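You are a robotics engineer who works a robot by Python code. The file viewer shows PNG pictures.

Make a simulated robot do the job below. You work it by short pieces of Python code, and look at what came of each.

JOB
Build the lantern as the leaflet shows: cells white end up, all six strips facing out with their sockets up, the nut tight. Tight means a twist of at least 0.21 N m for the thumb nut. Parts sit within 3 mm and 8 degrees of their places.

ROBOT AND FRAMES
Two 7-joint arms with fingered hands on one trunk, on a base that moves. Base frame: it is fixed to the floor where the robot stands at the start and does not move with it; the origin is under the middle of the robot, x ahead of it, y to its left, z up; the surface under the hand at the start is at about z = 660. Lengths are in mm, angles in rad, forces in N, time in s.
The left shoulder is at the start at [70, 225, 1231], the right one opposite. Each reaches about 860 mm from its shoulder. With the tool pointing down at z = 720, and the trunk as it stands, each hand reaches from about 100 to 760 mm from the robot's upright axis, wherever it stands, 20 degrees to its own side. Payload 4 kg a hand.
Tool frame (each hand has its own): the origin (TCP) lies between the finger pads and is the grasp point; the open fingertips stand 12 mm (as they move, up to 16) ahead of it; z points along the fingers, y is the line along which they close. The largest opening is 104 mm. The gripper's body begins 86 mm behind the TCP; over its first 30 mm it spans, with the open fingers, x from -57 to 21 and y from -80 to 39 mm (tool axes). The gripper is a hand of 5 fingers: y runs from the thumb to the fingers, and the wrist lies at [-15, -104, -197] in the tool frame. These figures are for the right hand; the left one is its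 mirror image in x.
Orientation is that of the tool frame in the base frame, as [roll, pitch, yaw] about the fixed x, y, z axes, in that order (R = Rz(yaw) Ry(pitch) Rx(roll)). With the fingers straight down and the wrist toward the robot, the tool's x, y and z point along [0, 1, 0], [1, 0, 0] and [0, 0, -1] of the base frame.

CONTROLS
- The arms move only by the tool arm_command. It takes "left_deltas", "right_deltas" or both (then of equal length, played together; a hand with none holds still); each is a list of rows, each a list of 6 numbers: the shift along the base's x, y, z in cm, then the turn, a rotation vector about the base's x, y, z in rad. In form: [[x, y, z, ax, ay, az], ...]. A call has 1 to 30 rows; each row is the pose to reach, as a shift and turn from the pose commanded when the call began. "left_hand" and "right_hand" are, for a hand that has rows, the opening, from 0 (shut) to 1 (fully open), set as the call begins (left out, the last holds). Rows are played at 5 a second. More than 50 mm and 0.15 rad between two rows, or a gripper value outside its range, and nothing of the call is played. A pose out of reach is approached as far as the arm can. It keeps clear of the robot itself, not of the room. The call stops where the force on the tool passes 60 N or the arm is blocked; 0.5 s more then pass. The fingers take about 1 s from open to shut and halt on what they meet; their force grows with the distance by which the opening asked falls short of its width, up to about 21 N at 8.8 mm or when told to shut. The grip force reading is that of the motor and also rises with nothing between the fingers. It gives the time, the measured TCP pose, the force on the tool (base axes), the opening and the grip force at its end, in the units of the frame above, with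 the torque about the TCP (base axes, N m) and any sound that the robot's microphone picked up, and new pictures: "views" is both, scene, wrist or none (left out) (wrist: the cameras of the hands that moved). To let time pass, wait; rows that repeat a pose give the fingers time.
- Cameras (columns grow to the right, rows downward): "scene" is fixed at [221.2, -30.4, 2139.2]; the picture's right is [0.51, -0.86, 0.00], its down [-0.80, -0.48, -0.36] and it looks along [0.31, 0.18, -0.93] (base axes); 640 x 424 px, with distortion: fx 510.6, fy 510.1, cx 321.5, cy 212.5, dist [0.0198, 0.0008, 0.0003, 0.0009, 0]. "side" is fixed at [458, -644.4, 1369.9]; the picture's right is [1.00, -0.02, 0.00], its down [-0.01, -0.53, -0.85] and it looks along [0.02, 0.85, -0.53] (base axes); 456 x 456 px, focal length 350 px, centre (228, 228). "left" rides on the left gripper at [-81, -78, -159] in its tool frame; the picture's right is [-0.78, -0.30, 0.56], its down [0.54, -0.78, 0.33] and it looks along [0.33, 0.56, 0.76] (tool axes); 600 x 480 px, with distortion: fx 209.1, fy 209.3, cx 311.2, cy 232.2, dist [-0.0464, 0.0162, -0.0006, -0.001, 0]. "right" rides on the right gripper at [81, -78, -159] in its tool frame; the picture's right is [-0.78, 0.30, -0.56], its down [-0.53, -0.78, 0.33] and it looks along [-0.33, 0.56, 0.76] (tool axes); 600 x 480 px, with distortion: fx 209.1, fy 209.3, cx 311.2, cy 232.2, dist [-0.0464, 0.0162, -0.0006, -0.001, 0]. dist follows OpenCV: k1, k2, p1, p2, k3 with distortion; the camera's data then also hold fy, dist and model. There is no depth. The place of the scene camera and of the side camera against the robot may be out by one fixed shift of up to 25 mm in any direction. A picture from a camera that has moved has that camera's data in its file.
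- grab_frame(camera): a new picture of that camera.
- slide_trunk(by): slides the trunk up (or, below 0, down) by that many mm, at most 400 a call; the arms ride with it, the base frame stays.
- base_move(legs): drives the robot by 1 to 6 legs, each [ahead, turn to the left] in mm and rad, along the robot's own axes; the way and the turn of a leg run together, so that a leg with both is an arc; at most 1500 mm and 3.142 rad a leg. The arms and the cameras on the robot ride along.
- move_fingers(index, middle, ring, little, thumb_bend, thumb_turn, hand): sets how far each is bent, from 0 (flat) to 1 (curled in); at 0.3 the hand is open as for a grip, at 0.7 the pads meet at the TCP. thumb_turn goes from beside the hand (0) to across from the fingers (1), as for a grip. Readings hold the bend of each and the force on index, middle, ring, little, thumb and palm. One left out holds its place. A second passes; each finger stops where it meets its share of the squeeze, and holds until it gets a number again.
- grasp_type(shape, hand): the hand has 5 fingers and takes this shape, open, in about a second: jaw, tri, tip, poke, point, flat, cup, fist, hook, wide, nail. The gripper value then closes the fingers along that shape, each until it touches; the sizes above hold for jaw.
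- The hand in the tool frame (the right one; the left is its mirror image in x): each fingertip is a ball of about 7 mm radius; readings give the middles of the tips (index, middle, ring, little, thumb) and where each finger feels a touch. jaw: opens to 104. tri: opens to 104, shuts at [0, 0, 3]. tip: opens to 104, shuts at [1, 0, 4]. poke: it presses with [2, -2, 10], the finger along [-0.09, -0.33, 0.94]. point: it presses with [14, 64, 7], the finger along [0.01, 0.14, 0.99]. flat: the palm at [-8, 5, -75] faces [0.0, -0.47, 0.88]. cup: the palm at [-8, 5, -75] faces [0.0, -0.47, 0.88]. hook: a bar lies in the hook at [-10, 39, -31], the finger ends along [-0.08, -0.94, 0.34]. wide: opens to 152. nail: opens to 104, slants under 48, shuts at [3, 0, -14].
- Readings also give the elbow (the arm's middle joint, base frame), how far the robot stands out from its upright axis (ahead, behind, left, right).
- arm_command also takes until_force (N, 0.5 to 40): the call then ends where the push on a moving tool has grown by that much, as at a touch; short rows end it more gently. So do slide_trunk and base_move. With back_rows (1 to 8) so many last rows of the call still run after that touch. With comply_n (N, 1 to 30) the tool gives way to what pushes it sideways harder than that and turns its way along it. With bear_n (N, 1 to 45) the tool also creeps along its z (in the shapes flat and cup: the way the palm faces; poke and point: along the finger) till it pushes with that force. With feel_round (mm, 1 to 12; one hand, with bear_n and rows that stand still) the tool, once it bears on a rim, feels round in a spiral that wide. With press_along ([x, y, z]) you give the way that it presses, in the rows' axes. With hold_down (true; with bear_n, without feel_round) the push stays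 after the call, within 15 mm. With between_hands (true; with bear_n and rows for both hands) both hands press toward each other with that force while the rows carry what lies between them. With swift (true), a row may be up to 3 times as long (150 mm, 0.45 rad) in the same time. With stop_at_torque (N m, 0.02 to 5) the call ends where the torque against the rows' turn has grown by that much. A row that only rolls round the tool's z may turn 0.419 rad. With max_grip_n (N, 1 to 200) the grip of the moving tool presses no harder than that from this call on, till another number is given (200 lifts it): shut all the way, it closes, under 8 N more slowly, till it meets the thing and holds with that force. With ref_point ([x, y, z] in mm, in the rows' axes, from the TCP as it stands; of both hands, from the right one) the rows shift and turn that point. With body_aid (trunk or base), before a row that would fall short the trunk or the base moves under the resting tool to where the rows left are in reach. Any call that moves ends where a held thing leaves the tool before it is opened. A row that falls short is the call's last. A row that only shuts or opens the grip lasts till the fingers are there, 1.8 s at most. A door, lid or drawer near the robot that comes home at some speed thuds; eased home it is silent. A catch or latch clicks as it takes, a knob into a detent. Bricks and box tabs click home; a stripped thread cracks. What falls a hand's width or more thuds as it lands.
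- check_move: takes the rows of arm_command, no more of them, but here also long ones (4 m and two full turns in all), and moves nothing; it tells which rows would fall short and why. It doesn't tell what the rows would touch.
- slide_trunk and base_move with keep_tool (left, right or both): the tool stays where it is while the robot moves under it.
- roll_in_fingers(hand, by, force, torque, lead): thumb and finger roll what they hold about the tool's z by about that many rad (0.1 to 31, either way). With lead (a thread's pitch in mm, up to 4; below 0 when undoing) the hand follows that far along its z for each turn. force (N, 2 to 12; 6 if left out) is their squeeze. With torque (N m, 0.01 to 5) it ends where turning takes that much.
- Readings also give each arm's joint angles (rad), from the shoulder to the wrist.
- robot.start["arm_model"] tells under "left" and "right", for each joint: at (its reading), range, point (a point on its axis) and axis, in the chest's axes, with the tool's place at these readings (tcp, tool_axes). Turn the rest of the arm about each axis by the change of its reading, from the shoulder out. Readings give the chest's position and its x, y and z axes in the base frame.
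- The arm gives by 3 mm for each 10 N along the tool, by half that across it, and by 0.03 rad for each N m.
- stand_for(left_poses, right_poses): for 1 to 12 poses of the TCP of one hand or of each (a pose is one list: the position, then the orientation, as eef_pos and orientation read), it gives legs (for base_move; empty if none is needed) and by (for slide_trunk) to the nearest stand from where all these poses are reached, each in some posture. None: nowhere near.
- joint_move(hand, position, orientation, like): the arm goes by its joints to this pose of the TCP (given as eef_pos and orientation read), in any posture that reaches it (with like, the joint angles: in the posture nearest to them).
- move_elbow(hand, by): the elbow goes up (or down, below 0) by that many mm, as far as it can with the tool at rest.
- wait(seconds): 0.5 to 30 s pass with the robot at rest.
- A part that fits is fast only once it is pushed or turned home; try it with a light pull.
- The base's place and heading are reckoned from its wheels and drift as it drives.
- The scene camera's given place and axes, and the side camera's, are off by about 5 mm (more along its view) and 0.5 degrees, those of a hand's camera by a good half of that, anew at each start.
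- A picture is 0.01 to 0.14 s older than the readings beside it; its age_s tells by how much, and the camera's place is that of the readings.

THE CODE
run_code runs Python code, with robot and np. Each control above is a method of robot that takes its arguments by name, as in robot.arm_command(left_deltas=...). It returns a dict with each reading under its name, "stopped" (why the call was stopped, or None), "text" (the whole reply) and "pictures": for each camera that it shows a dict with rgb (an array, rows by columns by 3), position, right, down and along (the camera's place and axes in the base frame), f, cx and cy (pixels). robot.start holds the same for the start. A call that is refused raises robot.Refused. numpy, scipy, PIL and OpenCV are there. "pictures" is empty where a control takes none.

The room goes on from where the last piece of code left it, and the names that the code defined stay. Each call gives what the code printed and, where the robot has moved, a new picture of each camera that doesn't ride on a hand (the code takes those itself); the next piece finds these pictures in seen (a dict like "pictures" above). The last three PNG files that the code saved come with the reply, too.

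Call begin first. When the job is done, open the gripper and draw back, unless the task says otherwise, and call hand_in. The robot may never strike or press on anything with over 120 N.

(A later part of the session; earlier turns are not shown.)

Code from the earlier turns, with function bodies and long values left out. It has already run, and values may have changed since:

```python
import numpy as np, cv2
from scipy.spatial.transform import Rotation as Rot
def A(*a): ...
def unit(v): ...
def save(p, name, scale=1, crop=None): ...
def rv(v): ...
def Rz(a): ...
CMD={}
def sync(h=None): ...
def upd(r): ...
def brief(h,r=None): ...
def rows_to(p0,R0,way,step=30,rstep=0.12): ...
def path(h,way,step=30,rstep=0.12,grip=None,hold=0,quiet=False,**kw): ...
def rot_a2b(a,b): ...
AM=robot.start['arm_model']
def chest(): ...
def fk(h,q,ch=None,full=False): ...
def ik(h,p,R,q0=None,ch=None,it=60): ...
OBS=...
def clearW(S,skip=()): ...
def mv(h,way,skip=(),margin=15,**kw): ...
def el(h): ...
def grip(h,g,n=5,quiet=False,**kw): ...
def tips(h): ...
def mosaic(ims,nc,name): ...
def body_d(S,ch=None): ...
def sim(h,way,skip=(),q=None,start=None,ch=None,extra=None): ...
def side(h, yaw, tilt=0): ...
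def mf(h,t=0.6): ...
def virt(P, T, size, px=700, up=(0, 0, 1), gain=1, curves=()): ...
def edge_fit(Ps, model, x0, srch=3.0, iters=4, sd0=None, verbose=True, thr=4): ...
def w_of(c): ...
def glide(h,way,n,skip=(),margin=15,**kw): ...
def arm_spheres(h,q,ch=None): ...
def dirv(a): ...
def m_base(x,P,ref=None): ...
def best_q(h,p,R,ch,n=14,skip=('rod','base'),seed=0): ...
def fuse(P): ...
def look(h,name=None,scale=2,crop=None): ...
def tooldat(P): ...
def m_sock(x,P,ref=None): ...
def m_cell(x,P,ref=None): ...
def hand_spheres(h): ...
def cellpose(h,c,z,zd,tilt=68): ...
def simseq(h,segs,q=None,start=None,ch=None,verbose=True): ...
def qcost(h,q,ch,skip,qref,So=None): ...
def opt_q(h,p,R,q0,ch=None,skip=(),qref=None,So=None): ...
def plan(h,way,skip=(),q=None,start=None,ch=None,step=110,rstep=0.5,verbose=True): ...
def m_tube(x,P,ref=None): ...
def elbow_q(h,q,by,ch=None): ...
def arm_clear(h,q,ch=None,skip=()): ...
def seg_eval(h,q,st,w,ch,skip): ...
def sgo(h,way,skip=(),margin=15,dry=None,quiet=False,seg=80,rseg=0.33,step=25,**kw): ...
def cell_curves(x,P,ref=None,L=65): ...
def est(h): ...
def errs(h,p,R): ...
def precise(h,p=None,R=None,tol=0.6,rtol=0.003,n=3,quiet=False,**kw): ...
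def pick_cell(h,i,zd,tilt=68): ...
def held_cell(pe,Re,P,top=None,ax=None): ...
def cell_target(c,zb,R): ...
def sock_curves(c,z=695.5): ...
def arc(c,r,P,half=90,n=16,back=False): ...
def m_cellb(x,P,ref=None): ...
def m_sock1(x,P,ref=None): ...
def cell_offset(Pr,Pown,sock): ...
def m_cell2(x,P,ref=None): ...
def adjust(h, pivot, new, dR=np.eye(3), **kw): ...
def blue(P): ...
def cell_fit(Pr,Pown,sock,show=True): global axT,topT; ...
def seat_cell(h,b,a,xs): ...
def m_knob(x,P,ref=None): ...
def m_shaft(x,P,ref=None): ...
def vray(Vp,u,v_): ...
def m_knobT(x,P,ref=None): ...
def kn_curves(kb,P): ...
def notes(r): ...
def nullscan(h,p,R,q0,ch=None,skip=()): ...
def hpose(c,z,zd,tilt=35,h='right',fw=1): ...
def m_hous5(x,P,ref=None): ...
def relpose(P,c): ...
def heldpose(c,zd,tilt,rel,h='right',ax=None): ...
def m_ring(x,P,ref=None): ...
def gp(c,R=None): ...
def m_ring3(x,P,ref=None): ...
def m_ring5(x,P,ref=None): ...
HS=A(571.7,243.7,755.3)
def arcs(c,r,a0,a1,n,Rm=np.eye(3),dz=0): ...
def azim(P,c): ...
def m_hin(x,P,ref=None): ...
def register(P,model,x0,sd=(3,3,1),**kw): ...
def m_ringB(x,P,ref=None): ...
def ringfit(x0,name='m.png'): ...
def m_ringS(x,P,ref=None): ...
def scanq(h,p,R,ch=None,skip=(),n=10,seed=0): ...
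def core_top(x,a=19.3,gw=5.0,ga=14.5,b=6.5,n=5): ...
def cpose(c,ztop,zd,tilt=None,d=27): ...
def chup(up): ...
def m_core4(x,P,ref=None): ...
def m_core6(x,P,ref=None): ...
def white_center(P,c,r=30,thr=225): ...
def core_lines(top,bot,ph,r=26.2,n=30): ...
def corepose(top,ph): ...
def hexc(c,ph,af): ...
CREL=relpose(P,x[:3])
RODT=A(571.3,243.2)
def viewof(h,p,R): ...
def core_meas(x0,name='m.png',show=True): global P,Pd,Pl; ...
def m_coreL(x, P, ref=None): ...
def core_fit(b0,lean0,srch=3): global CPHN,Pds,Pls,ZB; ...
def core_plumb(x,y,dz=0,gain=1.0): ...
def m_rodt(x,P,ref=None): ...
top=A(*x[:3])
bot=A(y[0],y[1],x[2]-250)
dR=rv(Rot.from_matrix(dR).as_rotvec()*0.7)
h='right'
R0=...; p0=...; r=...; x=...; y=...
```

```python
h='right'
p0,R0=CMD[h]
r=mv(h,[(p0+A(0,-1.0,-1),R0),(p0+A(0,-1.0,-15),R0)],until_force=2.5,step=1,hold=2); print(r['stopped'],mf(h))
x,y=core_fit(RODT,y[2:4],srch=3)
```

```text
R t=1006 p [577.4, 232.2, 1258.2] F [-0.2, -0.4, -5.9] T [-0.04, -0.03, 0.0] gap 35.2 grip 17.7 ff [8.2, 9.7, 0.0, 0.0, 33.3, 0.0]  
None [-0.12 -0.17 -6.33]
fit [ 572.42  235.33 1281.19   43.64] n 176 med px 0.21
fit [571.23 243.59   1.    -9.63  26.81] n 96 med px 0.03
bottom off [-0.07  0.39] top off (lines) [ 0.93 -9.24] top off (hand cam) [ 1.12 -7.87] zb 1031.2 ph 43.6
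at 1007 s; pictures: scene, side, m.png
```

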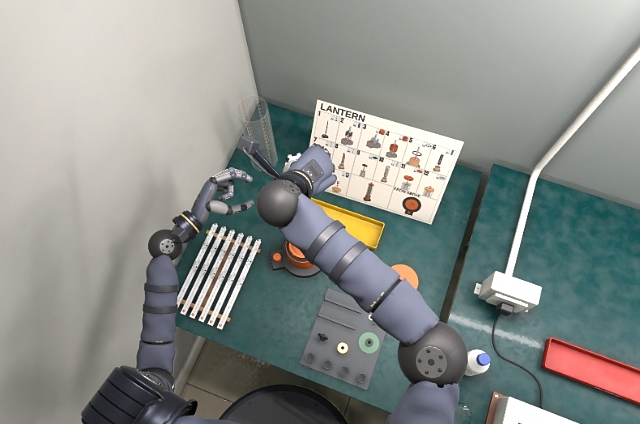

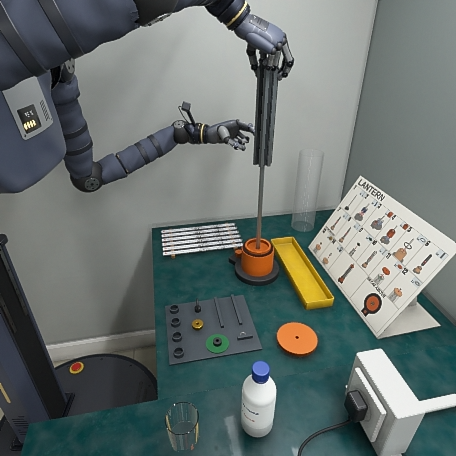

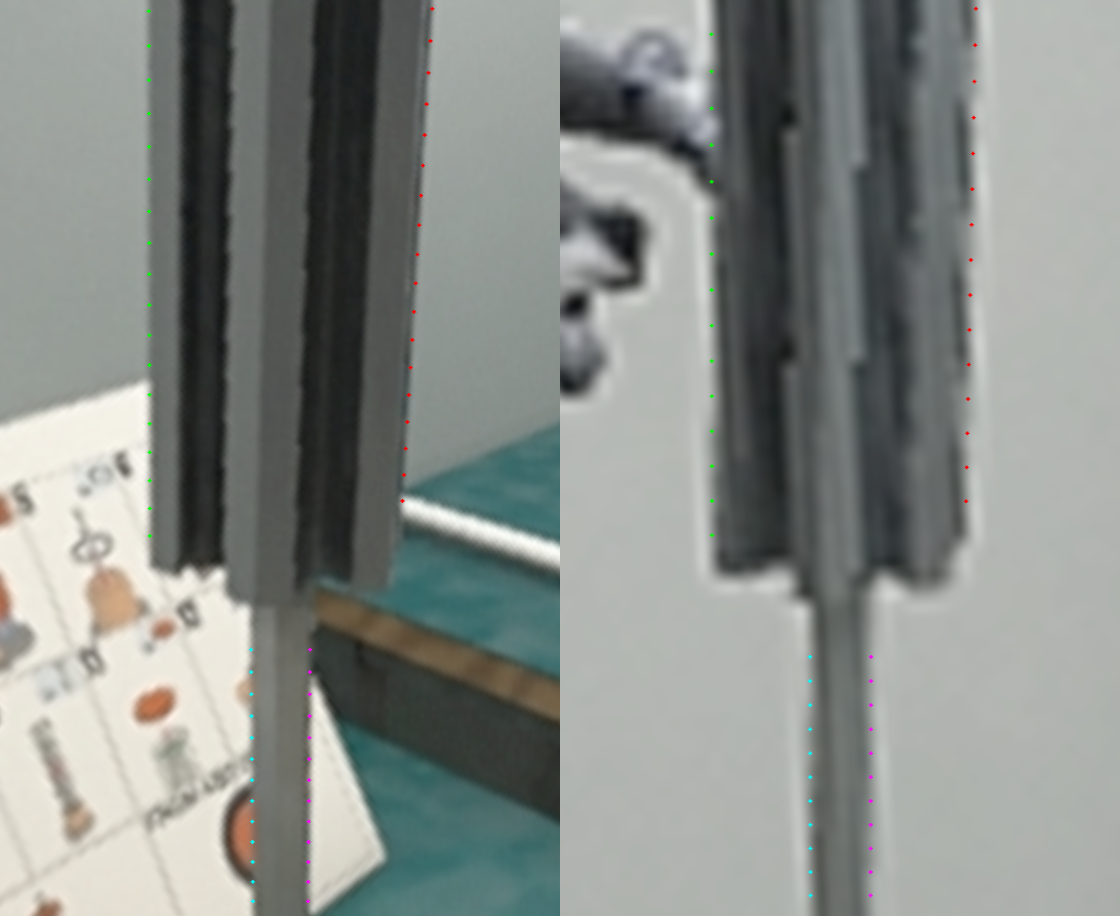

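```python
h='right'
p0,R0=CMD[h]; print('tilt',np.degrees(np.arcsin(-R0[2,2])))
r=mv(h,[(p0+A(-1.0,8.0,-3),R0)],step=2,hold=1)
for dz in (-60,-70,-70):
    p0,R0=CMD[h]
    r=mv(h,[(p0+A(0,0,dz),R0)],until_force=4,step=5,hold=1,margin=5); F=mf(h,0.5); print(r['stopped'],F)
    if r['stopped']: break
    p0,R0=CMD[h]; 
    if np.linalg.norm(F[:2])>0.6: path(h,[(p0+A(F[0],F[1],0)*0.3,R0)],quiet=True)
P=look('right'); pe,Re=P['pose']
x=edge_fit([dict(P,nomask=1)],m_core4,(*(pe+Re@CREL),43.7),srch=3,sd0=(3,3,1.5,3)); print('rel',relpose(P,x[:3]))
mosaic([virt(P,x[:3],140,800,gain=1.2,curves=[np.vstack(m_core4(x,P))])['rgb']],1,'m.png')
```

```text
tilt 63.9834368905023
R t=1009 p [576.7, 240.6, 1253.2] F [0.5, 0.4, -7.2] T [-0.15, -0.1, -0.02] gap 35.2 grip 17.6 ff [8.1, 10.6, 0.1, 0.0, 35.7, 0.0]  
R t=1012 p [577.5, 241.4, 1195.8] F [-0.8, -1.0, -5.9] T [-0.12, -0.09, 0.01] gap 34.8 grip 17.6 ff [8.0, 9.8, 0.0, 0.1, 38.8, 0.0]  
None [ 0.44 -0.35 -6.55]
R t=1015 p [576.4, 241.1, 1125.0] F [0.2, 0.9, -5.3] T [-0.14, -0.08, 0.02] gap 34.7 grip 18.0 ff [8.1, 9.0, 0.0, 0.0, 42.0, 0.0]  
None [-0.56  1.07 -5.15]
R t=1019 p [575.5, 241.3, 1055.9] F [-0.2, -1.4, -5.5] T [-0.19, -0.06, -0.02] gap 35.5 grip 18.0 ff [8.9, 9.6, 0.1, 0.0, 43.4, 0.0]  
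None [ 0.79 -0.09 -6.24]
fit [ 571.21  244.19 1078.45   45.11] n 178 med px 0.01
rel [ 11.212  -5.255 -19.492]
at 1020 s; pictures: scene, side, m.png
```

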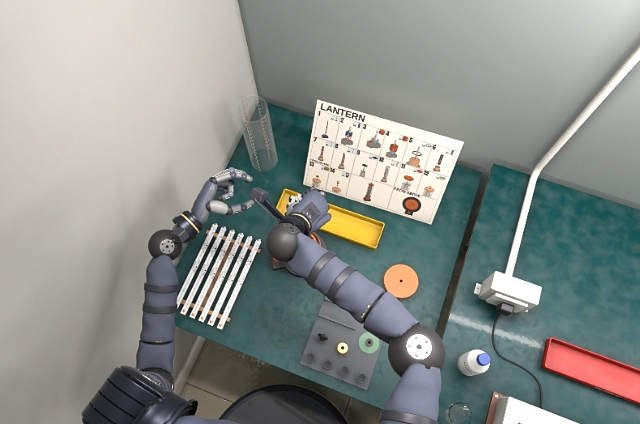

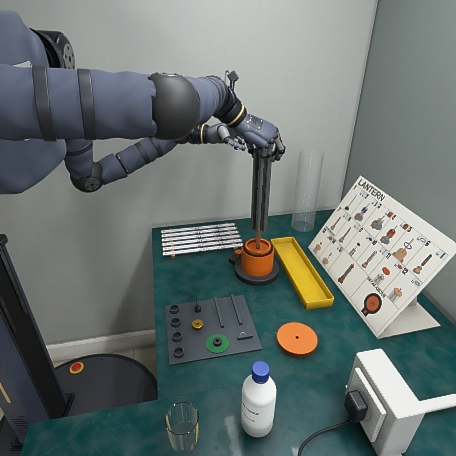

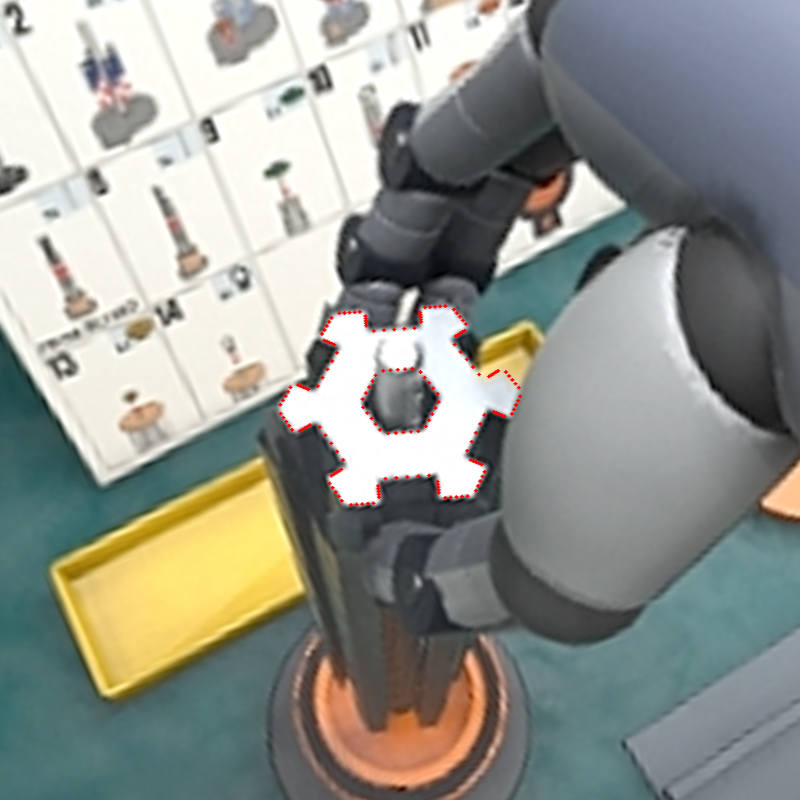

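```python
h='right'
p0,R0=CMD[h]
print(sim(h,[(p0+A(0,0,-76),R0)])[:2])
r=mv(h,[(p0+A(0,0,-62),R0)],until_force=4,step=5,margin=5); print(r['stopped'])
p0,R0=CMD[h]
r=mv(h,[(p0+A(0,0,-18),R0)],until_force=6,step=1.5,hold=1,margin=5); print(r['stopped'],mf(h))
P=look('right'); pe,Re=P['pose']
x=edge_fit([dict(P,nomask=1)],m_core4,(*(pe+Re@A(11.2,-5.2,-19.5)),44.5),srch=3,sd0=(3,3,1.5,3)); print('rel',relpose(P,x[:3]))
Pl=look('left');Pd=look('side')
mosaic([virt(P,x[:3],140,600,gain=1.2,curves=[np.vstack(m_core4(x,P))])['rgb'],virt(Pd,HS+A(0,0,20),140,600)['rgb']],2,'m.png')
```

```text
((6.8, 'rod'), 0.0)
R t=1024 p [577.2, 241.3, 993.3] F [-0.5, 1.1, -6.2] T [-0.22, -0.12, -0.01] gap 35.4 grip 18.0 ff [7.8, 9.8, 0.1, 0.1, 43.1, 0.1]  
None
R t=1026 p [575.4, 240.1, 983.2] F [0.0, 0.3, -3.6] T [-0.18, -0.12, -0.01] gap 35.3 grip 17.7 ff [8.6, 9.7, 0.0, 0.1, 43.4, 0.1] STOP: stopped in row 11 (right hand): the force on the tool changed by as much as was asked; the commanded pose now lies on the row's line, as far along as the tool got 
stopped in row 11 (right hand): the force on the tool changed by as much as was asked; the commanded pose now lies on the row's line, as far along as the tool got [-0.46 -0.17 -4.17]
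fit [ 570.79  244.9  1004.87   46.22] n 153 med px 0.01
rel [ 11.33   -5.305 -18.144]
at 1027 s; pictures: scene, side, m.png
```

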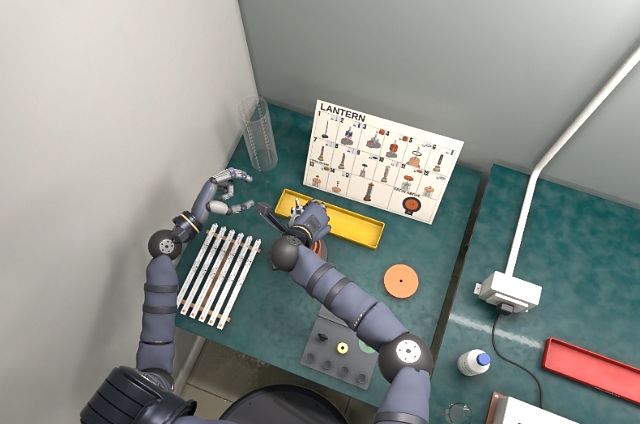

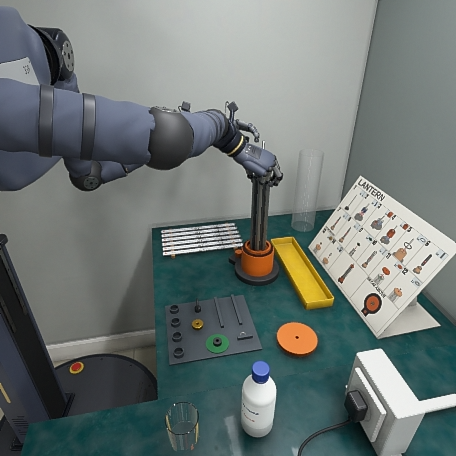

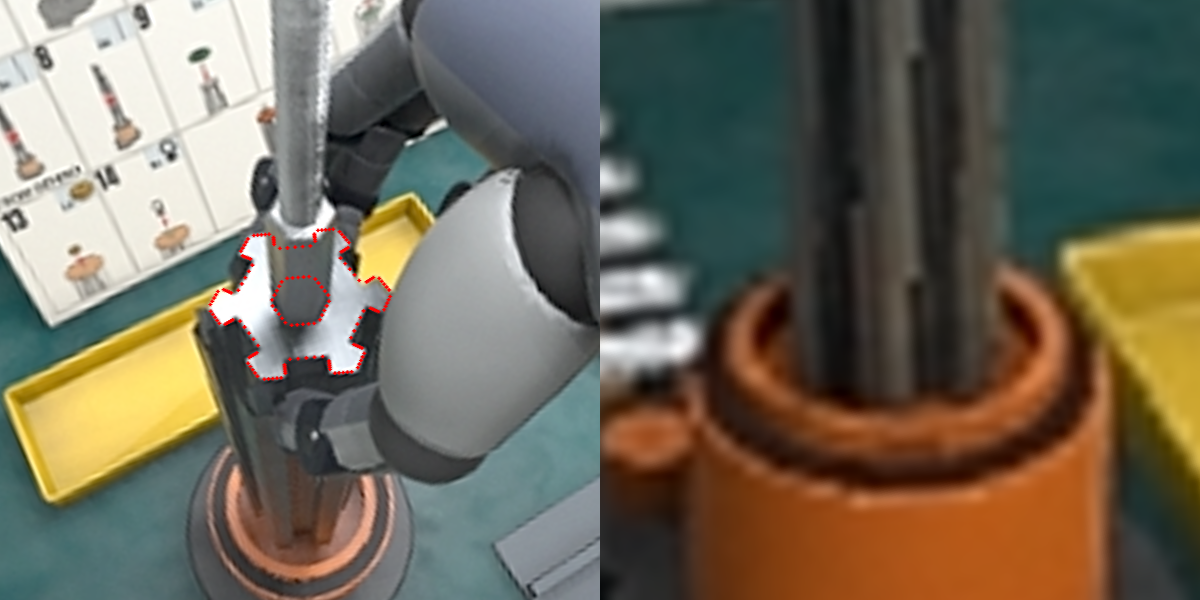

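```python
h='right'
p0,R0=CMD[h]
path(h,[(p0+A(0,0,-1.2),R0)],hold=2)
grip(h,0.2,n=3,max_grip_n=4)
grip(h,0.5,n=4); print(tips(h)[[0,1,4]])
grip(h,0.7,n=3); print(tips(h)[[0,1,4]])
```

```text
R t=1027 p [575.2, 240.4, 983.0] F [0.6, -1.0, -1.8] T [-0.23, -0.13, -0.01] gap 35.3 grip 18.2 ff [8.7, 9.8, 0.1, 0.0, 43.8, 0.0]  
R t=1028 p [575.4, 240.2, 983.0] F [0.9, 0.3, 0.5] T [-0.1, -0.01, -0.02] gap 37.4 grip 4.3 ff [2.8, 3.3, 0.0, 0.0, 25.2, 0.1]  
R t=1031 p [576.4, 241.2, 983.6] F [-0.2, -1.3, 0.0] T [-0.02, 0.04, 0.06] gap 52.6 grip 0.1 ff [0.1, 0.1, 0.0, 0.0, 0.3, 0.0]  
[[  8.9  33.6   4.3]
 [ -9.3  32.5   3.9]
 [  0.3 -35.4   3.4]]
R t=1032 p [576.3, 241.4, 983.4] F [-0.4, -0.1, 0.3] T [0.04, -0.03, 0.0] gap 73.9 grip 0.1 ff [0.0, 0.1, 0.0, 0.0, 0.0, 0.0]  
[[  8.7  42.7   4.3]
 [ -8.8  43.4   4.3]
 [ -0.6 -45.6   2.6]]
at 1032 s; pictures: scene, side
```

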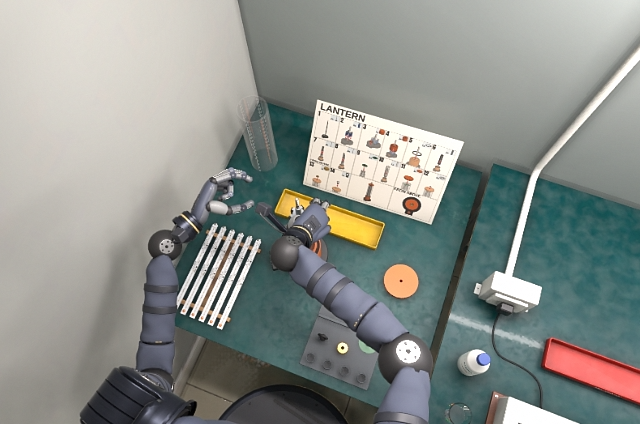

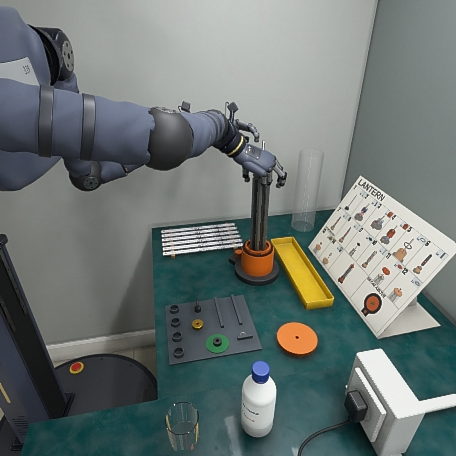

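```python
h='right'
sync(h); p0,R0=CMD[h]
OBS['core']=((571.3,243.5),27,1006)
mv(h,[(p0-dirv(74)*15+A(0,0,3),R0),(p0-dirv(74)*75+A(0,0,15),R0)],skip=('core',),margin=5,step=12)
sgo(h,[(p0-dirv(74)*110+A(0,0,10),side(h,80,45))])
P=look('right'); Pl=look('left')
x=edge_fit([dict(P,nomask=1),dict(Pl,nomask=1)],m_core4,(571.3,243.5,1005,45),srch=2,sd0=(3,3,1.5,3))
mosaic([virt(p,x[:3]-A(0,0,10),80,720,gain=1.7)['rgb'] for p in (P,Pl)],2,'m.png')
mosaic([virt(p,HS+A(0,0,10),120,720,gain=1.5)['rgb'] for p in (P,Pl)],2,'m2.png')
```

```text
R t=1034 p [556.9, 168.4, 994.6] F [0.7, 0.1, 0.7] T [0.01, -0.01, -0.01] gap 73.9 grip 0.0 ff [0.1, 0.1, 0.0, 0.1, 0.0, 0.0]  
Traceback (most recent call last):
  File "code159", line 6, in <module>
    sgo(h,[(p0-dirv(74)*110+A(0,0,10),side(h,80,45))])
    ~~~^^^^^^^^^^^^^^^^^^^^^^^^^^^^^^^^^^^^^^^^^^^^^^^
  File "code71", line 29, in sgo
    if res[3][0]<margin or res[4]>0.01: raise RuntimeError('DRY %s e=%.3f'%(res[3],res[4]))
                                        ^^^^^^^^^^^^^^^^^^^^^^^^^^^^^^^^^^^^^^^^^^^^^^^^^^^
RuntimeError: DRY (54.2, 'core') e=0.121
at 1034 s; pictures: scene, side
```

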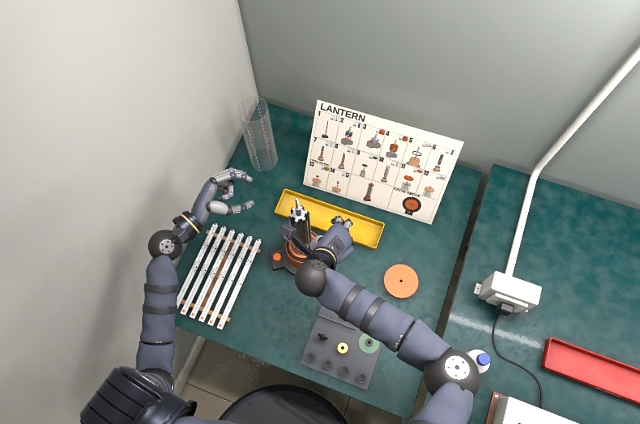

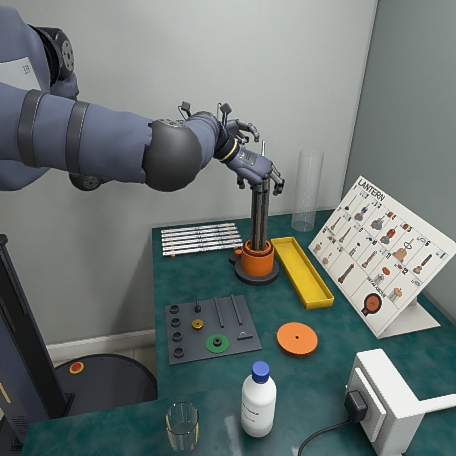

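```python
el('right')
P=look('right'); Pl=look('left')
x=edge_fit([dict(P,nomask=1),dict(Pl,nomask=1)],m_core4,(571.3,243.5,1005,45),srch=2,sd0=(3,3,1.5,3))
mosaic([virt(p,x[:3]-A(0,0,10),80,720,gain=1.7)['rgb'] for p in (P,Pl)],2,'m.png')
mosaic([virt(p,HS+A(0,0,10),120,720,gain=1.5)['rgb'] for p in (P,Pl)],2,'m2.png')
save(Pl,'left.png',2)
```

```text
q [ 1.316 -0.024 -1.698  1.463 -2.611  1.295 -0.969] elbow [387.9, -198.7, 1213.4] out [619.0, 270.0, 501.0, 308.0] chest z 1297.9 clear (np.float64(46.969592134273), 'core')
fit [ 571.17  244.6  1004.62   46.09] n 328 med px 0.24
at 1034 s; pictures: m.png, m2.png, left.png
```

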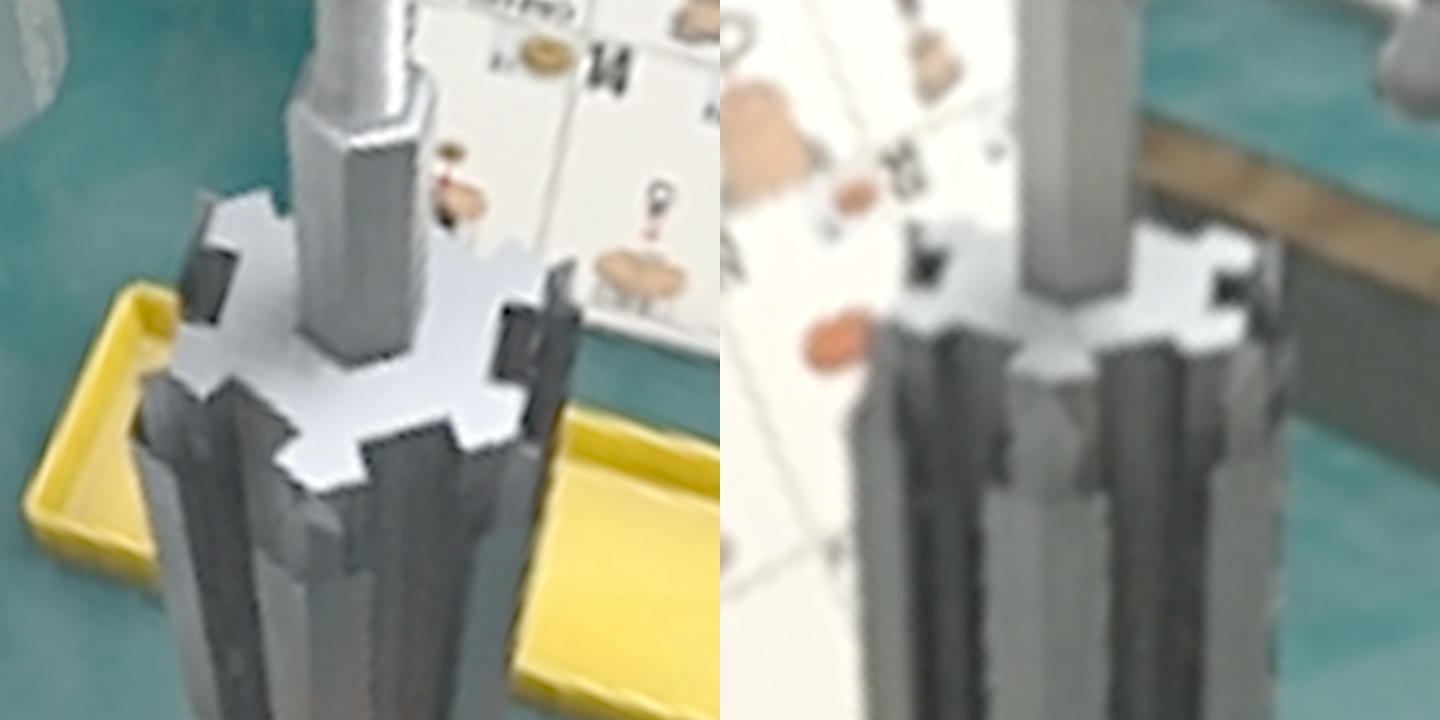

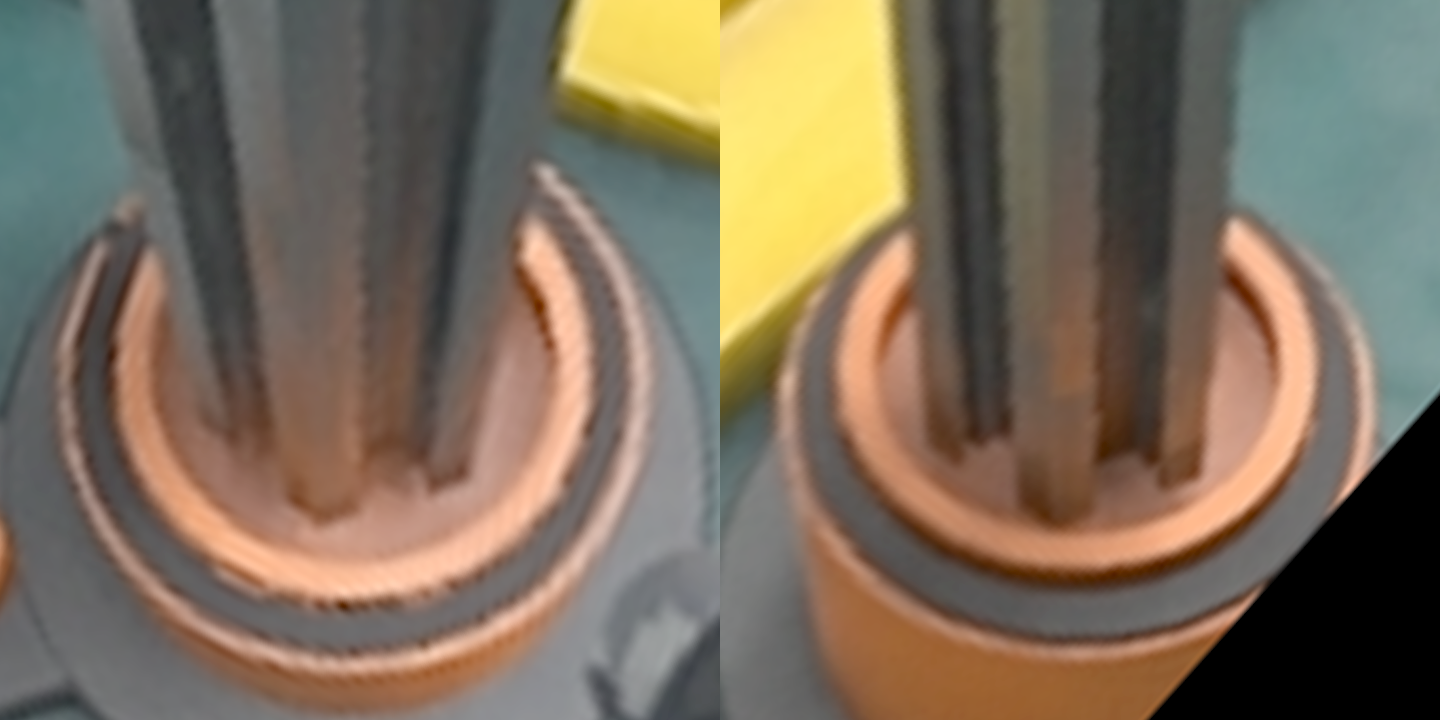

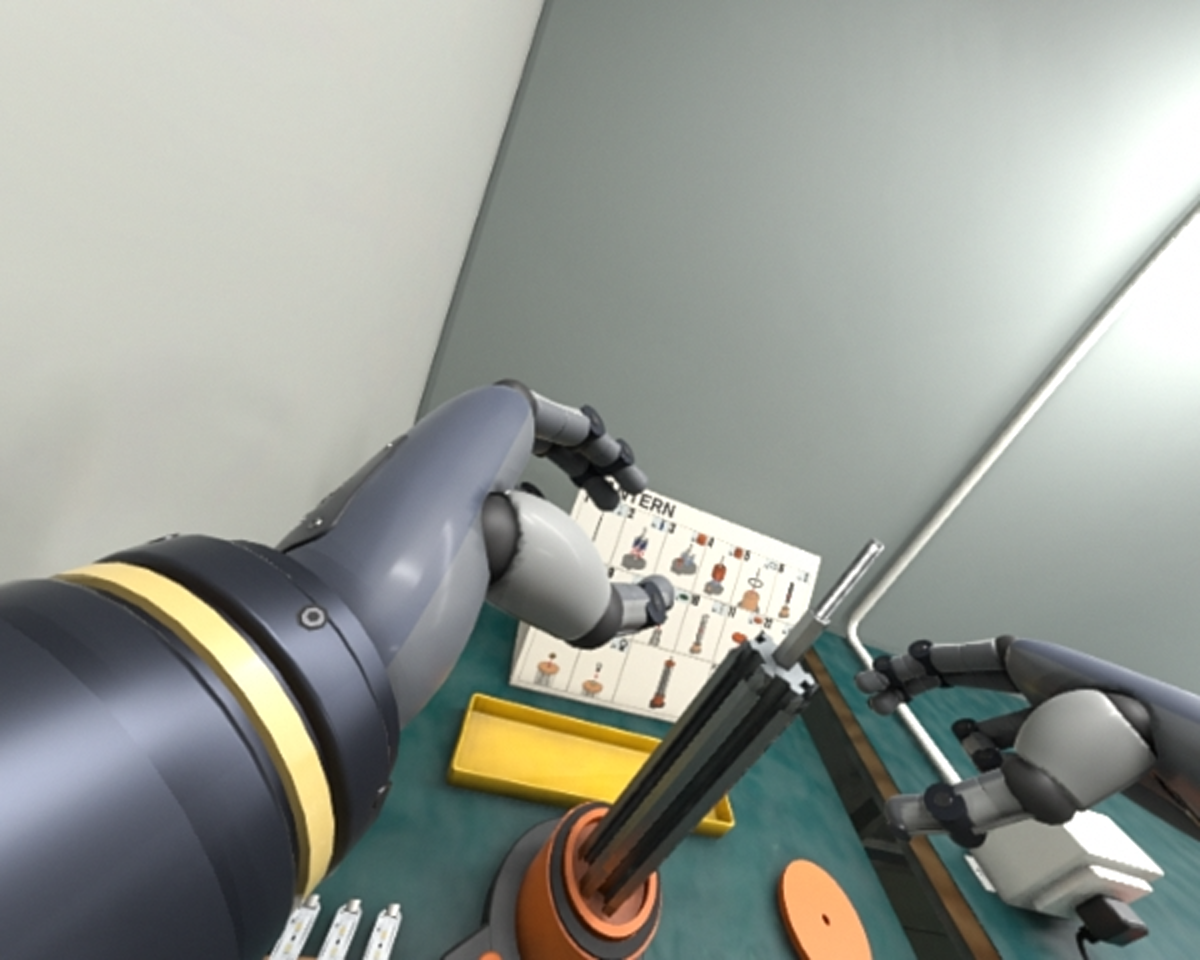

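```python
CT=A(571.2,244.4,1004.7); CPH=46.0
def qscore(h,p,R,ch,q0s,skip=()):
    lo,hi=np.array(AM[h]['range']).T; best=None
    for q0 in q0s:
        q,e=ik(h,p,R,np.clip(q0,lo+.1,hi-.1),ch,it=50)
        if e>2e-3: continue
        for by in (0,-50,50):
            qq=q if by==0 else elbow_q(h,q,by,ch)[0]
            S=arm_spheres(h,qq,ch)[0]; c=clearW(S,skip); m=np.minimum(qq-lo,hi-qq); m[1]+=0.15; m[3]+=0.2
            sc_=min(c[0],body_d(S,ch)+15,m.min()*150)
            if best is None or sc_>best[0]: best=(round(float(sc_)),round(float(c[0])),c[1],round(float(m.min()),2),qq.round(2))
    return best
qR0=[A(1.6,0,-1.45,1.3,-2.1,1.2,-1.3),A(1.6,0.2,-1.6,1.4,-1.3,0.6,-2.0)]
qL0=[A(0.14,0.4,0.4,2.0,0.6,-1.3,0.6),A(0.6,0.3,0.8,1.7,0.6,-1.0,1.5)]
ch=chup(1200-chest()[0][2])
for n_ in (286,346,46):
  for tilt in (40,60):
    zd=n_+90; out=[]
    for z in (1290,1085):
        p=A(*(CT+dirv(n_)*19.5)[:2],z); out.append(qscore('right',p,side('right',zd,tilt),ch,qR0,skip=('rod',)))
    print(n_,tilt,out)
```

```text
286 40 [None, None]
286 60 [None, None]
346 40 [(73, 266, 'core', 0.49, array([ 2.04, -0.06, -1.53,  1.23, -1.92,  1.03, -1.07])), (66, 66, 'core', 0.49, array([ 1.8 , -0.05, -1.84,  1.45, -2.37,  0.87, -0.61]))]
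346 60 [(39, 270, 'core', 0.26, array([ 2.22, -0.29, -1.72,  0.83, -1.48,  1.19, -1.52])), (55, 68, 'core', 0.37, array([ 1.66, -0.18, -1.53,  1.22, -2.22,  1.25, -1.22]))]
46 40 [None, None]
46 60 [None, None]
at 1034 s; pictures: none, as the robot has not moved
```

```python
import time
def qmap(h,p,R,ch,n=5,seed=0,skip=('rod','core')):
    rng=np.random.default_rng(seed); base=qR0 if h=='right' else qL0
    q0s=list(base)+[base[0]+rng.normal(size=7)*A(.4,.3,.7,.3,1.3,.8,1.3) for i in range(n)]
    lo,hi=np.array(AM[h]['range']).T; best=None
    for q0 in q0s:
        q,e=ik(h,p,R,np.clip(q0,lo+.1,hi-.1),ch,it=35)
        if e>2e-3: continue
        S=arm_spheres(h,q,ch)[0]; c=clearW(S,skip); m=np.minimum(q-lo,hi-q); m[1]+=0.15; m[3]+=0.2
        s=min(c[0],body_d(S,ch)+15,m.min()*150)
        if best is None or s>best[0]: best=(s,q)
    return best
t0=time.time()
ch=chup(1250-chest()[0][2])
for h,zds in (('right',(16,46,76,106,136,166)),('left',(-134,-104,-74,-44,-14,16,46,76))):
  for tilt in (0,30,60,85):
    row=[]
    for zd in zds:
        s=[qmap(h,A(571,244,z),side(h,zd,tilt),ch,n=3) for z in (1290,1085)]
        row.append('%4d:%s'%(zd,'/'.join('---' if b is None else '%3d'%b[0] for b in s)))
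    print(h,tilt,' '.join(row))
print(time.time()-t0)
```

```text
right 0   16:---/---   46: 39/ 31   76: 66/ 56  106:106/ 99  136: 26/---  166:---/---
right 30   16:---/---   46: 44/ 16   76: 83/ 19  106: 96/ 98  136: 17/  9  166:---/---
right 60   16:---/---   46:---/---   76: 46/ 55  106: 63/ 73  136: 10/ 19  166:---/---
right 85   16:---/---   46:---/---   76:---/---  106:---/ 38  136:---/ 49  166:---/ 35
left 0 -134: 24/  9 -104: 66/ 65  -74:105/110  -44: 61/ 76  -14: 55/ -4   16: 63/-28   46: 33/ 31   76:---/---
left 30 -134:  9/ 31 -104: 52/ 70  -74: 62/ 95  -44: 25/ 72  -14: 25/ 70   16: 21/ 42   46:---/---   76:---/---
left 60 -134: 33/ 54 -104: 35/ 54  -74: 21/ 56  -44: 12/ 36  -14: 25/ 30   16:  9/---   46:---/---   76:---/  9
left 85 -134: 20/ 54 -104: 17/ 51  -74: 31/ 39  -44: 16/ 16  -14: 14/  9   16:  9/  9   46:---/  9   76:---/  9
13.240195274353027
at 1034 s; pictures: none, as the robot has not moved
```

```python
def inv(h,zd,tilt=0): return side(h,zd,tilt)@Rz(180)
qR0=qR0[:2]+[A(1.6,0.3,-1.8,1.3,0.8,0.5,-0.5),A(1.6,0.3,-1.8,1.3,-1.0,0.5,1.2)]
qL0=qL0[:2]+[A(0.8,0.3,0.8,1.7,-1.5,-0.5,0.5),A(0.8,0.3,0.8,1.7,1.0,-0.5,-2.2)]
for cz in (1150,1300):
  ch=chup(cz-chest()[0][2]); print('chest',cz)
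  for h,zds in (('right',(-44,-14,16,46,76,106)),('left',(-44,-14,16,46,76,106))):
    row=[]
    for zd in zds:
        s=[qmap(h,A(571,244,z),inv(h,zd),ch,n=3) for z in (1280,1060)]
        row.append('%4d:%s'%(zd,'/'.join('---' if b is None else '%3d'%b[0] for b in s)))
    print('inv',h,' '.join(row))
  for h,zd,n_ in (('right',106,286),('right',76,346),('right',46,46),('right',46,226),('left',-134,46),('left',46,226),('left',-14,166),('left',-74,106)):
    s=[qmap(h,A(*(CT+dirv(n_)*19.5)[:2],z),side(h,zd),ch,n=5) for z in (1280,1060)]
    print(h,zd,n_,[None if b is None else (round(b[0]),b[1].round(2).tolist()) for b in s])
```

```text
chest 1150
inv right  -44:---/---  -14: 31/ 31   16: 72/ 66   46:103/107   76: 61/ 71  106:---/---
inv left  -44: 63/ 59  -14: 82/108   16: 51/ 37   46: 51/ 64   76: 47/ 23  106: 41/ 34
right 106 286 [(110, [1.72, 0.18, -1.43, 1.33, -1.3, 0.2, -1.73]), (111, [1.4, 0.19, -1.65, 1.34, -1.93, -0.15, -1.35])]
right 76 346 [(46, [2.44, -0.13, -2.26, 1.53, 0.19, -0.59, -2.19]), (66, [1.68, -0.0, -2.02, 1.54, -0.26, -0.9, -2.56])]
right 46 46 [(32, [2.34, -0.34, -1.99, 1.35, -2.35, 1.21, 0.38]), (34, [1.61, -0.32, -1.95, 1.36, 0.1, -1.5, -2.77])]
right 46 226 [(44, [2.41, -0.26, -1.97, 1.54, 0.8, -1.28, -2.69]), (35, [1.61, -0.25, -1.93, 1.55, 0.07, -1.62, -2.77])]
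left -134 46 [(12, [1.84, 0.55, -1.98, 0.34, -2.77, -1.92, 0.14]), (12, [1.48, 0.57, -2.03, 0.39, -2.78, -1.9, -0.27])]
left 46 226 [(31, [1.04, -0.34, -0.29, 1.54, -1.8, -1.8, 2.07]), (33, [0.53, -0.33, -0.3, 1.55, -1.84, -1.76, 2.55])]
left -14 166 [(53, [0.88, -0.04, -0.1, 2.33, -0.49, -1.65, 1.58]), (35, [0.09, -0.05, -0.09, 2.34, -0.63, -0.94, 1.93])]
left -74 106 [(90, [0.87, 0.47, 0.3, 1.88, 1.22, -1.41, 1.3]), (99, [0.38, 0.16, 0.52, 1.89, 1.27, -1.32, 0.75])]
chest 1300
inv right  -44:---/---  -14: 31/ 31   16: 67/ 60   46:108/ 94   76: 73/---  106:---/---
inv left  -44: 63/ 33  -14:103/116   16: 57/ 76   46: 59/ 92   76: 31/ 67  106: 35/ 31
right 106 286 [(113, [1.57, 0.2, -1.68, 1.4, -1.67, -0.11, -1.45]), (94, [1.18, 0.08, -1.78, 1.04, -2.18, -0.42, -1.23])]
right 76 346 [(75, [0.98, -0.05, -1.01, 1.59, -0.07, -0.77, 2.38]), (80, [0.72, -0.02, -1.2, 1.27, 2.25, 0.43, -0.03])]
right 46 46 [(33, [1.85, -0.33, -1.94, 1.41, 0.32, -1.47, -2.74]), (32, [0.61, -0.34, -1.2, 1.06, 2.03, 1.04, -0.03])]
right 46 226 [(41, [1.86, -0.25, -1.92, 1.6, 0.3, -1.58, -2.73]), (36, [1.16, -0.25, -1.98, 1.28, -0.34, -1.52, -2.76])]
left -134 46 [(10, [1.63, 0.64, -2.03, 0.53, -2.8, -1.84, -0.17]), None]
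left 46 226 [(32, [0.66, -0.34, -0.31, 1.6, -1.84, -1.77, 2.37]), (26, [0.37, -0.34, -0.22, 1.27, 1.32, 1.75, -0.15])]
left -14 166 [(47, [0.32, 0.08, -0.16, 2.4, -0.56, -1.26, 1.91]), (-24, [-0.16, -0.33, 0.13, 2.04, -0.81, -0.28, 2.05])]
left -74 106 [(99, [0.46, 0.34, 0.41, 1.94, 1.29, -1.26, 0.99]), (99, [0.16, 0.16, 0.46, 1.62, 1.51, -1.13, 0.3])]
at 1034 s; pictures: none, as the robot has not moved
```

```python
def sframe(u,n):
    u=unit(A(u)); n=A(n); n=unit(n-u*(n@u)); return np.c_[u,np.cross(n,u),n]
GR={'L':np.c_[A(-1,0,0),A(0,1,0),A(0,0,-1)],
    'N_edge_LED':np.c_[A(1,0,0),A(0,-1,0),A(0,0,-1)],'I_edge_back':np.c_[A(-1,0,0),A(0,-1,0),A(0,0,1)],
    'I_edge_LED':np.c_[A(-1,0,0),A(0,1,0),A(0,0,-1)],'N_edge_back':np.eye(3),
    'N_face':np.c_[A(1,0,0),A(0,0,1),A(0,-1,0)],'I_face':np.c_[A(-1,0,0),A(0,0,-1),A(0,-1,0)]}
for k,v in GR.items(): assert abs(np.linalg.det(v)-1)<1e-9,k
def gpose(g,c,S,s):
    R=S@GR[g]; return (A(c)+S[:,0]*s-R[:,2]*3.5,R)
def follow(h,q,st,w,ch,skip=()):
    lo,hi=np.array(AM[h]['range']).T; sc=1e9
    for pp,RR in rows_to(*st,[w],70,0.25):
        q,e=ik(h,pp,RR,q,ch,it=12)
        if e>6e-3: return -99,q
        m=np.minimum(q-lo,hi-q); m[1]+=0.15; m[3]+=0.2; sc=min(sc,m.min()*150)
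    S=arm_spheres(h,q,ch)[0]
    return min(sc,clearW(S,skip)[0],body_d(S,ch)+15),q
ch=chup(1200-chest()[0][2])
S0=sframe(dirv(10),(0,0,1))
stL=gpose('L',(400,330,900),S0,0); b=qmap('left',*stL,ch,n=6,skip=()); print('L start',b); qLs=b[1]
INS={'N_edge_LED':286,'I_edge_back':46,'N_face':346,'I_face':346}
stR={}
for g,n_ in INS.items():
    st=gpose(g,CT+dirv(n_)*19.5+A(0,0,155),sframe((0,0,1),dirv(n_)),120)
    b=qmap('right',*st,ch,n=6); stR[g]=(st,b[1]); print(g,round(b[0]),b[1].round(2))
t0=time.time(); res={g:[] for g in INS}
us=[A(0,0,1),A(0,0,-1)]+[dirv(a)*np.cos(np.radians(e))+A(0,0,np.sin(np.radians(e))) for e in (-45,0,45) for a in range(0,360,45)]
for c in (A(430,40,1050),):
  for u in us:
    n0=unit(np.cross(np.cross(u,A(0,0,1) if abs(u[2])<.9 else A(-1,0,0)),u))
    for ro in range(0,360,30):
        S=sframe(u,rv(u*np.radians(ro))@n0)
        sL,qL=follow('left',qLs,stL,gpose('L',c,S,-20),ch)
        if sL<30: continue
        for g in INS:
            sR,qR=follow('right',stR[g][1],stR[g][0],gpose(g,c,S,120),ch,('rod',))
            if sR<30: continue
            a=arm_spheres('left',qL,ch)[0]; b=arm_spheres('right',qR,ch)[0]
            dd=(np.linalg.norm(a[:,None,:3]-b[None,:,:3],axis=2)-a[:,3:4]-b[None,:,3]).min()
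            res[g].append((round(min(sL,sR,dd+25)),round(sL),round(sR),round(dd),S[:,0].round(2).tolist(),S[:,2].round(2).tolist()))
print(time.time()-t0)
for g in INS:
    print(g)
    for r_ in sorted(res[g],reverse=True)[:6]: print('  ',r_)
```

```text
L start (np.float64(-9.578645920218598), array([ 1.521,  0.989, -1.856,  2.122,  1.222, -1.938,  2.901]))
N_edge_LED 114 [ 1.65  0.21 -1.48  1.38 -1.33  0.12 -1.76]
I_edge_back 99 [ 1.74  0.11 -1.51  1.32 -0.31  0.26  0.47]
N_face 57 [ 2.28 -0.07 -2.19  1.59  0.11 -0.71 -2.3 ]
I_face 59 [ 1.69 -0.16 -1.39  0.51 -0.13  1.31  0.19]
5.085403203964233
N_edge_LED
I_edge_back
N_face
I_face
at 1034 s; pictures: none, as the robot has not moved
```

```python
def smid(k): return A(398.5,358,673.2)+dirv(100)*29*k
for cz in (1000,1100,1200,1300):
  ch=chup(cz-chest()[0][2]); print('chest',cz)
  for k in (0,5):
    for s in (0,115):
        p,R=gpose('L',smid(k),S0,s)
        b=qmap('left',p,R,ch,n=8,skip=('table',))
        if b is None: print(k,s,None); continue
        S_=arm_spheres('left',b[1],ch)[0]
        print(k,s,round(b[0]),b[1].round(2),'arm',clearW(S_[-10:]),'body %.0f'%body_d(S_,ch),'elbow',fk('left',b[1],ch,True)[2][3].round())
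```

```text
chest 1000
0 0 4 [ 0.26 -0.25  0.26  2.09 -1.07 -1.95  0.94] arm (np.float64(6.5221343973581725), 'table') body -11 elbow [171. 148. 695.]
0 115 -15 [ 0.53 -0.1   0.24  1.65 -0.94 -1.94  1.13] arm (np.float64(-11.877970792967972), 'core') body 78 elbow [253. 198. 726.]
5 0 0 [ 0.25  0.08  0.52  2.03 -0.7  -1.92  0.84] arm (np.float64(-48.670634190865485), 'table') body 74 elbow [168. 263. 686.]
5 115 0 [ 0.46  0.33  0.25  1.59 -0.49 -1.94  1.16] arm (np.float64(-4.358845332810915), 'table') body 162 elbow [225. 338. 731.]
chest 1100
0 0 14 [ 0.06 -0.03  0.11  1.91 -0.73 -1.92  1.36] arm (np.float64(91.41935145168497), 'table') body 29 elbow [111. 218. 772.]
0 115 -15 [ 0.39  0.14 -0.02  1.47 -0.53 -1.91  1.54] arm (np.float64(-11.757975598041511), 'core') body 99 elbow [212. 272. 805.]
5 0 0 [-0.08  0.64  0.04  1.85  0.01 -1.89  1.72] arm (np.float64(21.32591496801811), 'lwall') body 224 elbow [ 70. 425. 836.]
5 115 0 [ 0.34  0.43  0.08  1.41 -0.28 -1.77  1.46] arm (np.float64(88.72677823260949), 'table') body 173 elbow [188. 364. 824.]
chest 1200
0 0 44 [ 0.    0.03  0.05  1.64 -0.62 -1.7   1.62] arm (np.float64(94.5690961462339), 'core') body 46 elbow [ 92. 236. 870.]
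0 115 -15 [ 0.38 -0.03  0.21  1.19 -0.75 -1.55  1.58] arm (np.float64(-11.742601253551108), 'core') body 57 elbow [210. 219. 901.]
5 0 0 [ 0.02  0.09  0.43  1.58 -0.55 -1.47  1.32] arm (np.float64(125.37424333027568), 'lwall') body 72 elbow [ 95. 264. 873.]
5 115 0 [ 0.39  0.15  0.43  1.12 -0.67 -1.38  1.37] arm (np.float64(114.94140743363246), 'core') body 107 elbow [211. 282. 906.]
chest 1300
0 0 44 [ 0.05  0.12 -0.09  1.26 -0.5  -1.49  1.91] arm (np.float64(94.62481693358575), 'core') body 71 elbow [108. 264. 974.]
0 115 -15 [ 0.55 -0.13  0.68  0.67 -1.21 -1.12  1.75] arm (np.float64(-11.654406279298634), 'core') body 81 elbow [ 257.  195. 1029.]
5 0 0 [ 0.12  0.69 -0.57  1.2   0.15 -1.34  2.16] arm (np.float64(26.088698597123738), 'lwall') body 228 elbow [ 118.  428. 1043.]
5 115 0 [ 0.5   0.33 -0.05  0.55 -0.37 -1.12  1.79] arm (np.float64(114.98049331337731), 'core') body 163 elbow [ 238.  332. 1036.]
at 1034 s; pictures: none, as the robot has not moved
```

```python
ch=chup(1250-chest()[0][2])
stL=gpose('L',smid(0)+A(0,0,70),S0,-10); qLs,e=ik('left',*stL,A(0.02,0.08,0,1.5,-0.55,-1.6,1.75),ch); print(qLs.round(2),e)
stR={}
seeds={'N_edge_LED':A(1.6,0.2,-1.5,1.38,-1.45,0.1,-1.65),'I_edge_back':A(1.7,0.1,-1.5,1.3,-0.3,0.26,0.47),'N_face':A(1.8,-0.05,-1.6,1.55,-2.5,0.8,-0.5),'I_face':A(1.6,-0.1,-1.4,0.6,-0.1,1.3,0.2)}
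for g,n_ in INS.items():
    st=gpose(g,CT+dirv(n_)*19.5+A(0,0,155),sframe((0,0,1),dirv(n_)),120)
    q,e=ik('right',*st,seeds[g],ch); stR[g]=(st,q); print(g,q.round(2),round(e,4))
t0=time.time(); res={g:[] for g in INS}
for c in (A(400,120,1000),A(450,20,1080),A(380,60,1150)):
  for u in us:
    n0=unit(np.cross(np.cross(u,A(0,0,1) if abs(u[2])<.9 else A(-1,0,0)),u))
    for ro in range(0,360,30):
        S=sframe(u,rv(u*np.radians(ro))@n0)
        sL,qL=follow('left',qLs,stL,gpose('L',c,S,-10),ch)
        if sL<20: continue
        for g in INS:
            sR,qR=follow('right',stR[g][1],stR[g][0],gpose(g,c,S,120),ch,('rod',))
            if sR<20: continue
            a=arm_spheres('left',qL,ch)[0]; b=arm_spheres('right',qR,ch)[0]
            dd=(np.linalg.norm(a[:,None,:3]-b[None,:,:3],axis=2)-a[:,3:4]-b[None,:,3]).min()
            res[g].append((round(min(sL,sR,dd+25)),round(sL),round(sR),round(dd),c.tolist(),S[:,0].round(2).tolist(),S[:,2].round(2).tolist()))
print(time.time()-t0)
for g in INS:
    print(g)
    for r_ in sorted(res[g],reverse=True)[:6]: print('  ',r_)
```

```text
[-0.02  0.09 -0.    1.73 -0.56 -1.8   1.64] 0.0002709711631321745
N_edge_LED [ 1.52  0.21 -1.46  1.4  -1.45  0.1  -1.75] 0.0009
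I_edge_back [ 1.62  0.12 -1.5   1.35 -0.35  0.23  0.39] 0.0
N_face [ 1.65  0.29 -1.56  1.62 -2.8   0.76 -0.16] 0.3947
I_face [ 1.6  -0.12 -1.42  0.59 -0.14  1.27  0.11] 0.0
31.167083978652954
N_edge_LED
   (34, 34, 53, 51, [450.0, 20.0, 1080.0], [-0.0, -1.0, 0.0], [-0.87, 0.0, 0.5])
   (32, 32, 45, 51, [450.0, 20.0, 1080.0], [-0.0, -0.71, -0.71], [-1.0, 0.0, 0.0])
   (26, 26, 29, 51, [450.0, 20.0, 1080.0], [-0.0, -1.0, 0.0], [-0.5, 0.0, 0.87])
   (25, 25, 63, 51, [450.0, 20.0, 1080.0], [-0.0, -0.71, -0.71], [-0.87, 0.35, -0.35])
I_edge_back
   (54, 54, 95, 104, [400.0, 120.0, 1000.0], [-0.5, 0.5, 0.71], [-0.08, 0.79, -0.61])
   (50, 50, 102, 104, [450.0, 20.0, 1080.0], [-0.5, 0.5, 0.71], [-0.08, 0.79, -0.61])
   (50, 50, 91, 104, [450.0, 20.0, 1080.0], [-0.5, 0.5, 0.71], [0.36, 0.86, -0.35])
   (47, 47, 119, 104, [400.0, 120.0, 1000.0], [0.0, 0.0, 1.0], [0.0, 1.0, 0.0])
   (43, 43, 66, 104, [400.0, 120.0, 1000.0], [0.0, 0.71, 0.71], [0.5, 0.61, -0.61])
   (42, 42, 95, 104, [400.0, 120.0, 1000.0], [0.0, 0.0, 1.0], [0.5, 0.87, 0.0])
N_face
I_face
   (39, 39, 52, 83, [400.0, 120.0, 1000.0], [-0.5, -0.5, 0.71], [0.5, 0.5, 0.71])
   (36, 36, 94, 83, [380.0, 60.0, 1150.0], [-0.71, 0.0, 0.71], [0.61, 0.5, 0.61])
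   (35, 35, 86, 83, [400.0, 120.0, 1000.0], [-0.71, -0.71, 0.0], [0.0, 0.0, 1.0])
   (32, 32, 63, 83, [450.0, 20.0, 1080.0], [-0.0, -0.71, -0.71], [-1.0, 0.0, 0.0])
   (30, 30, 85, 83, [400.0, 120.0, 1000.0], [-0.71, 0.0, 0.71], [0.61, 0.5, 0.61])
at 1034 s; pictures: none, as the robot has not moved
```

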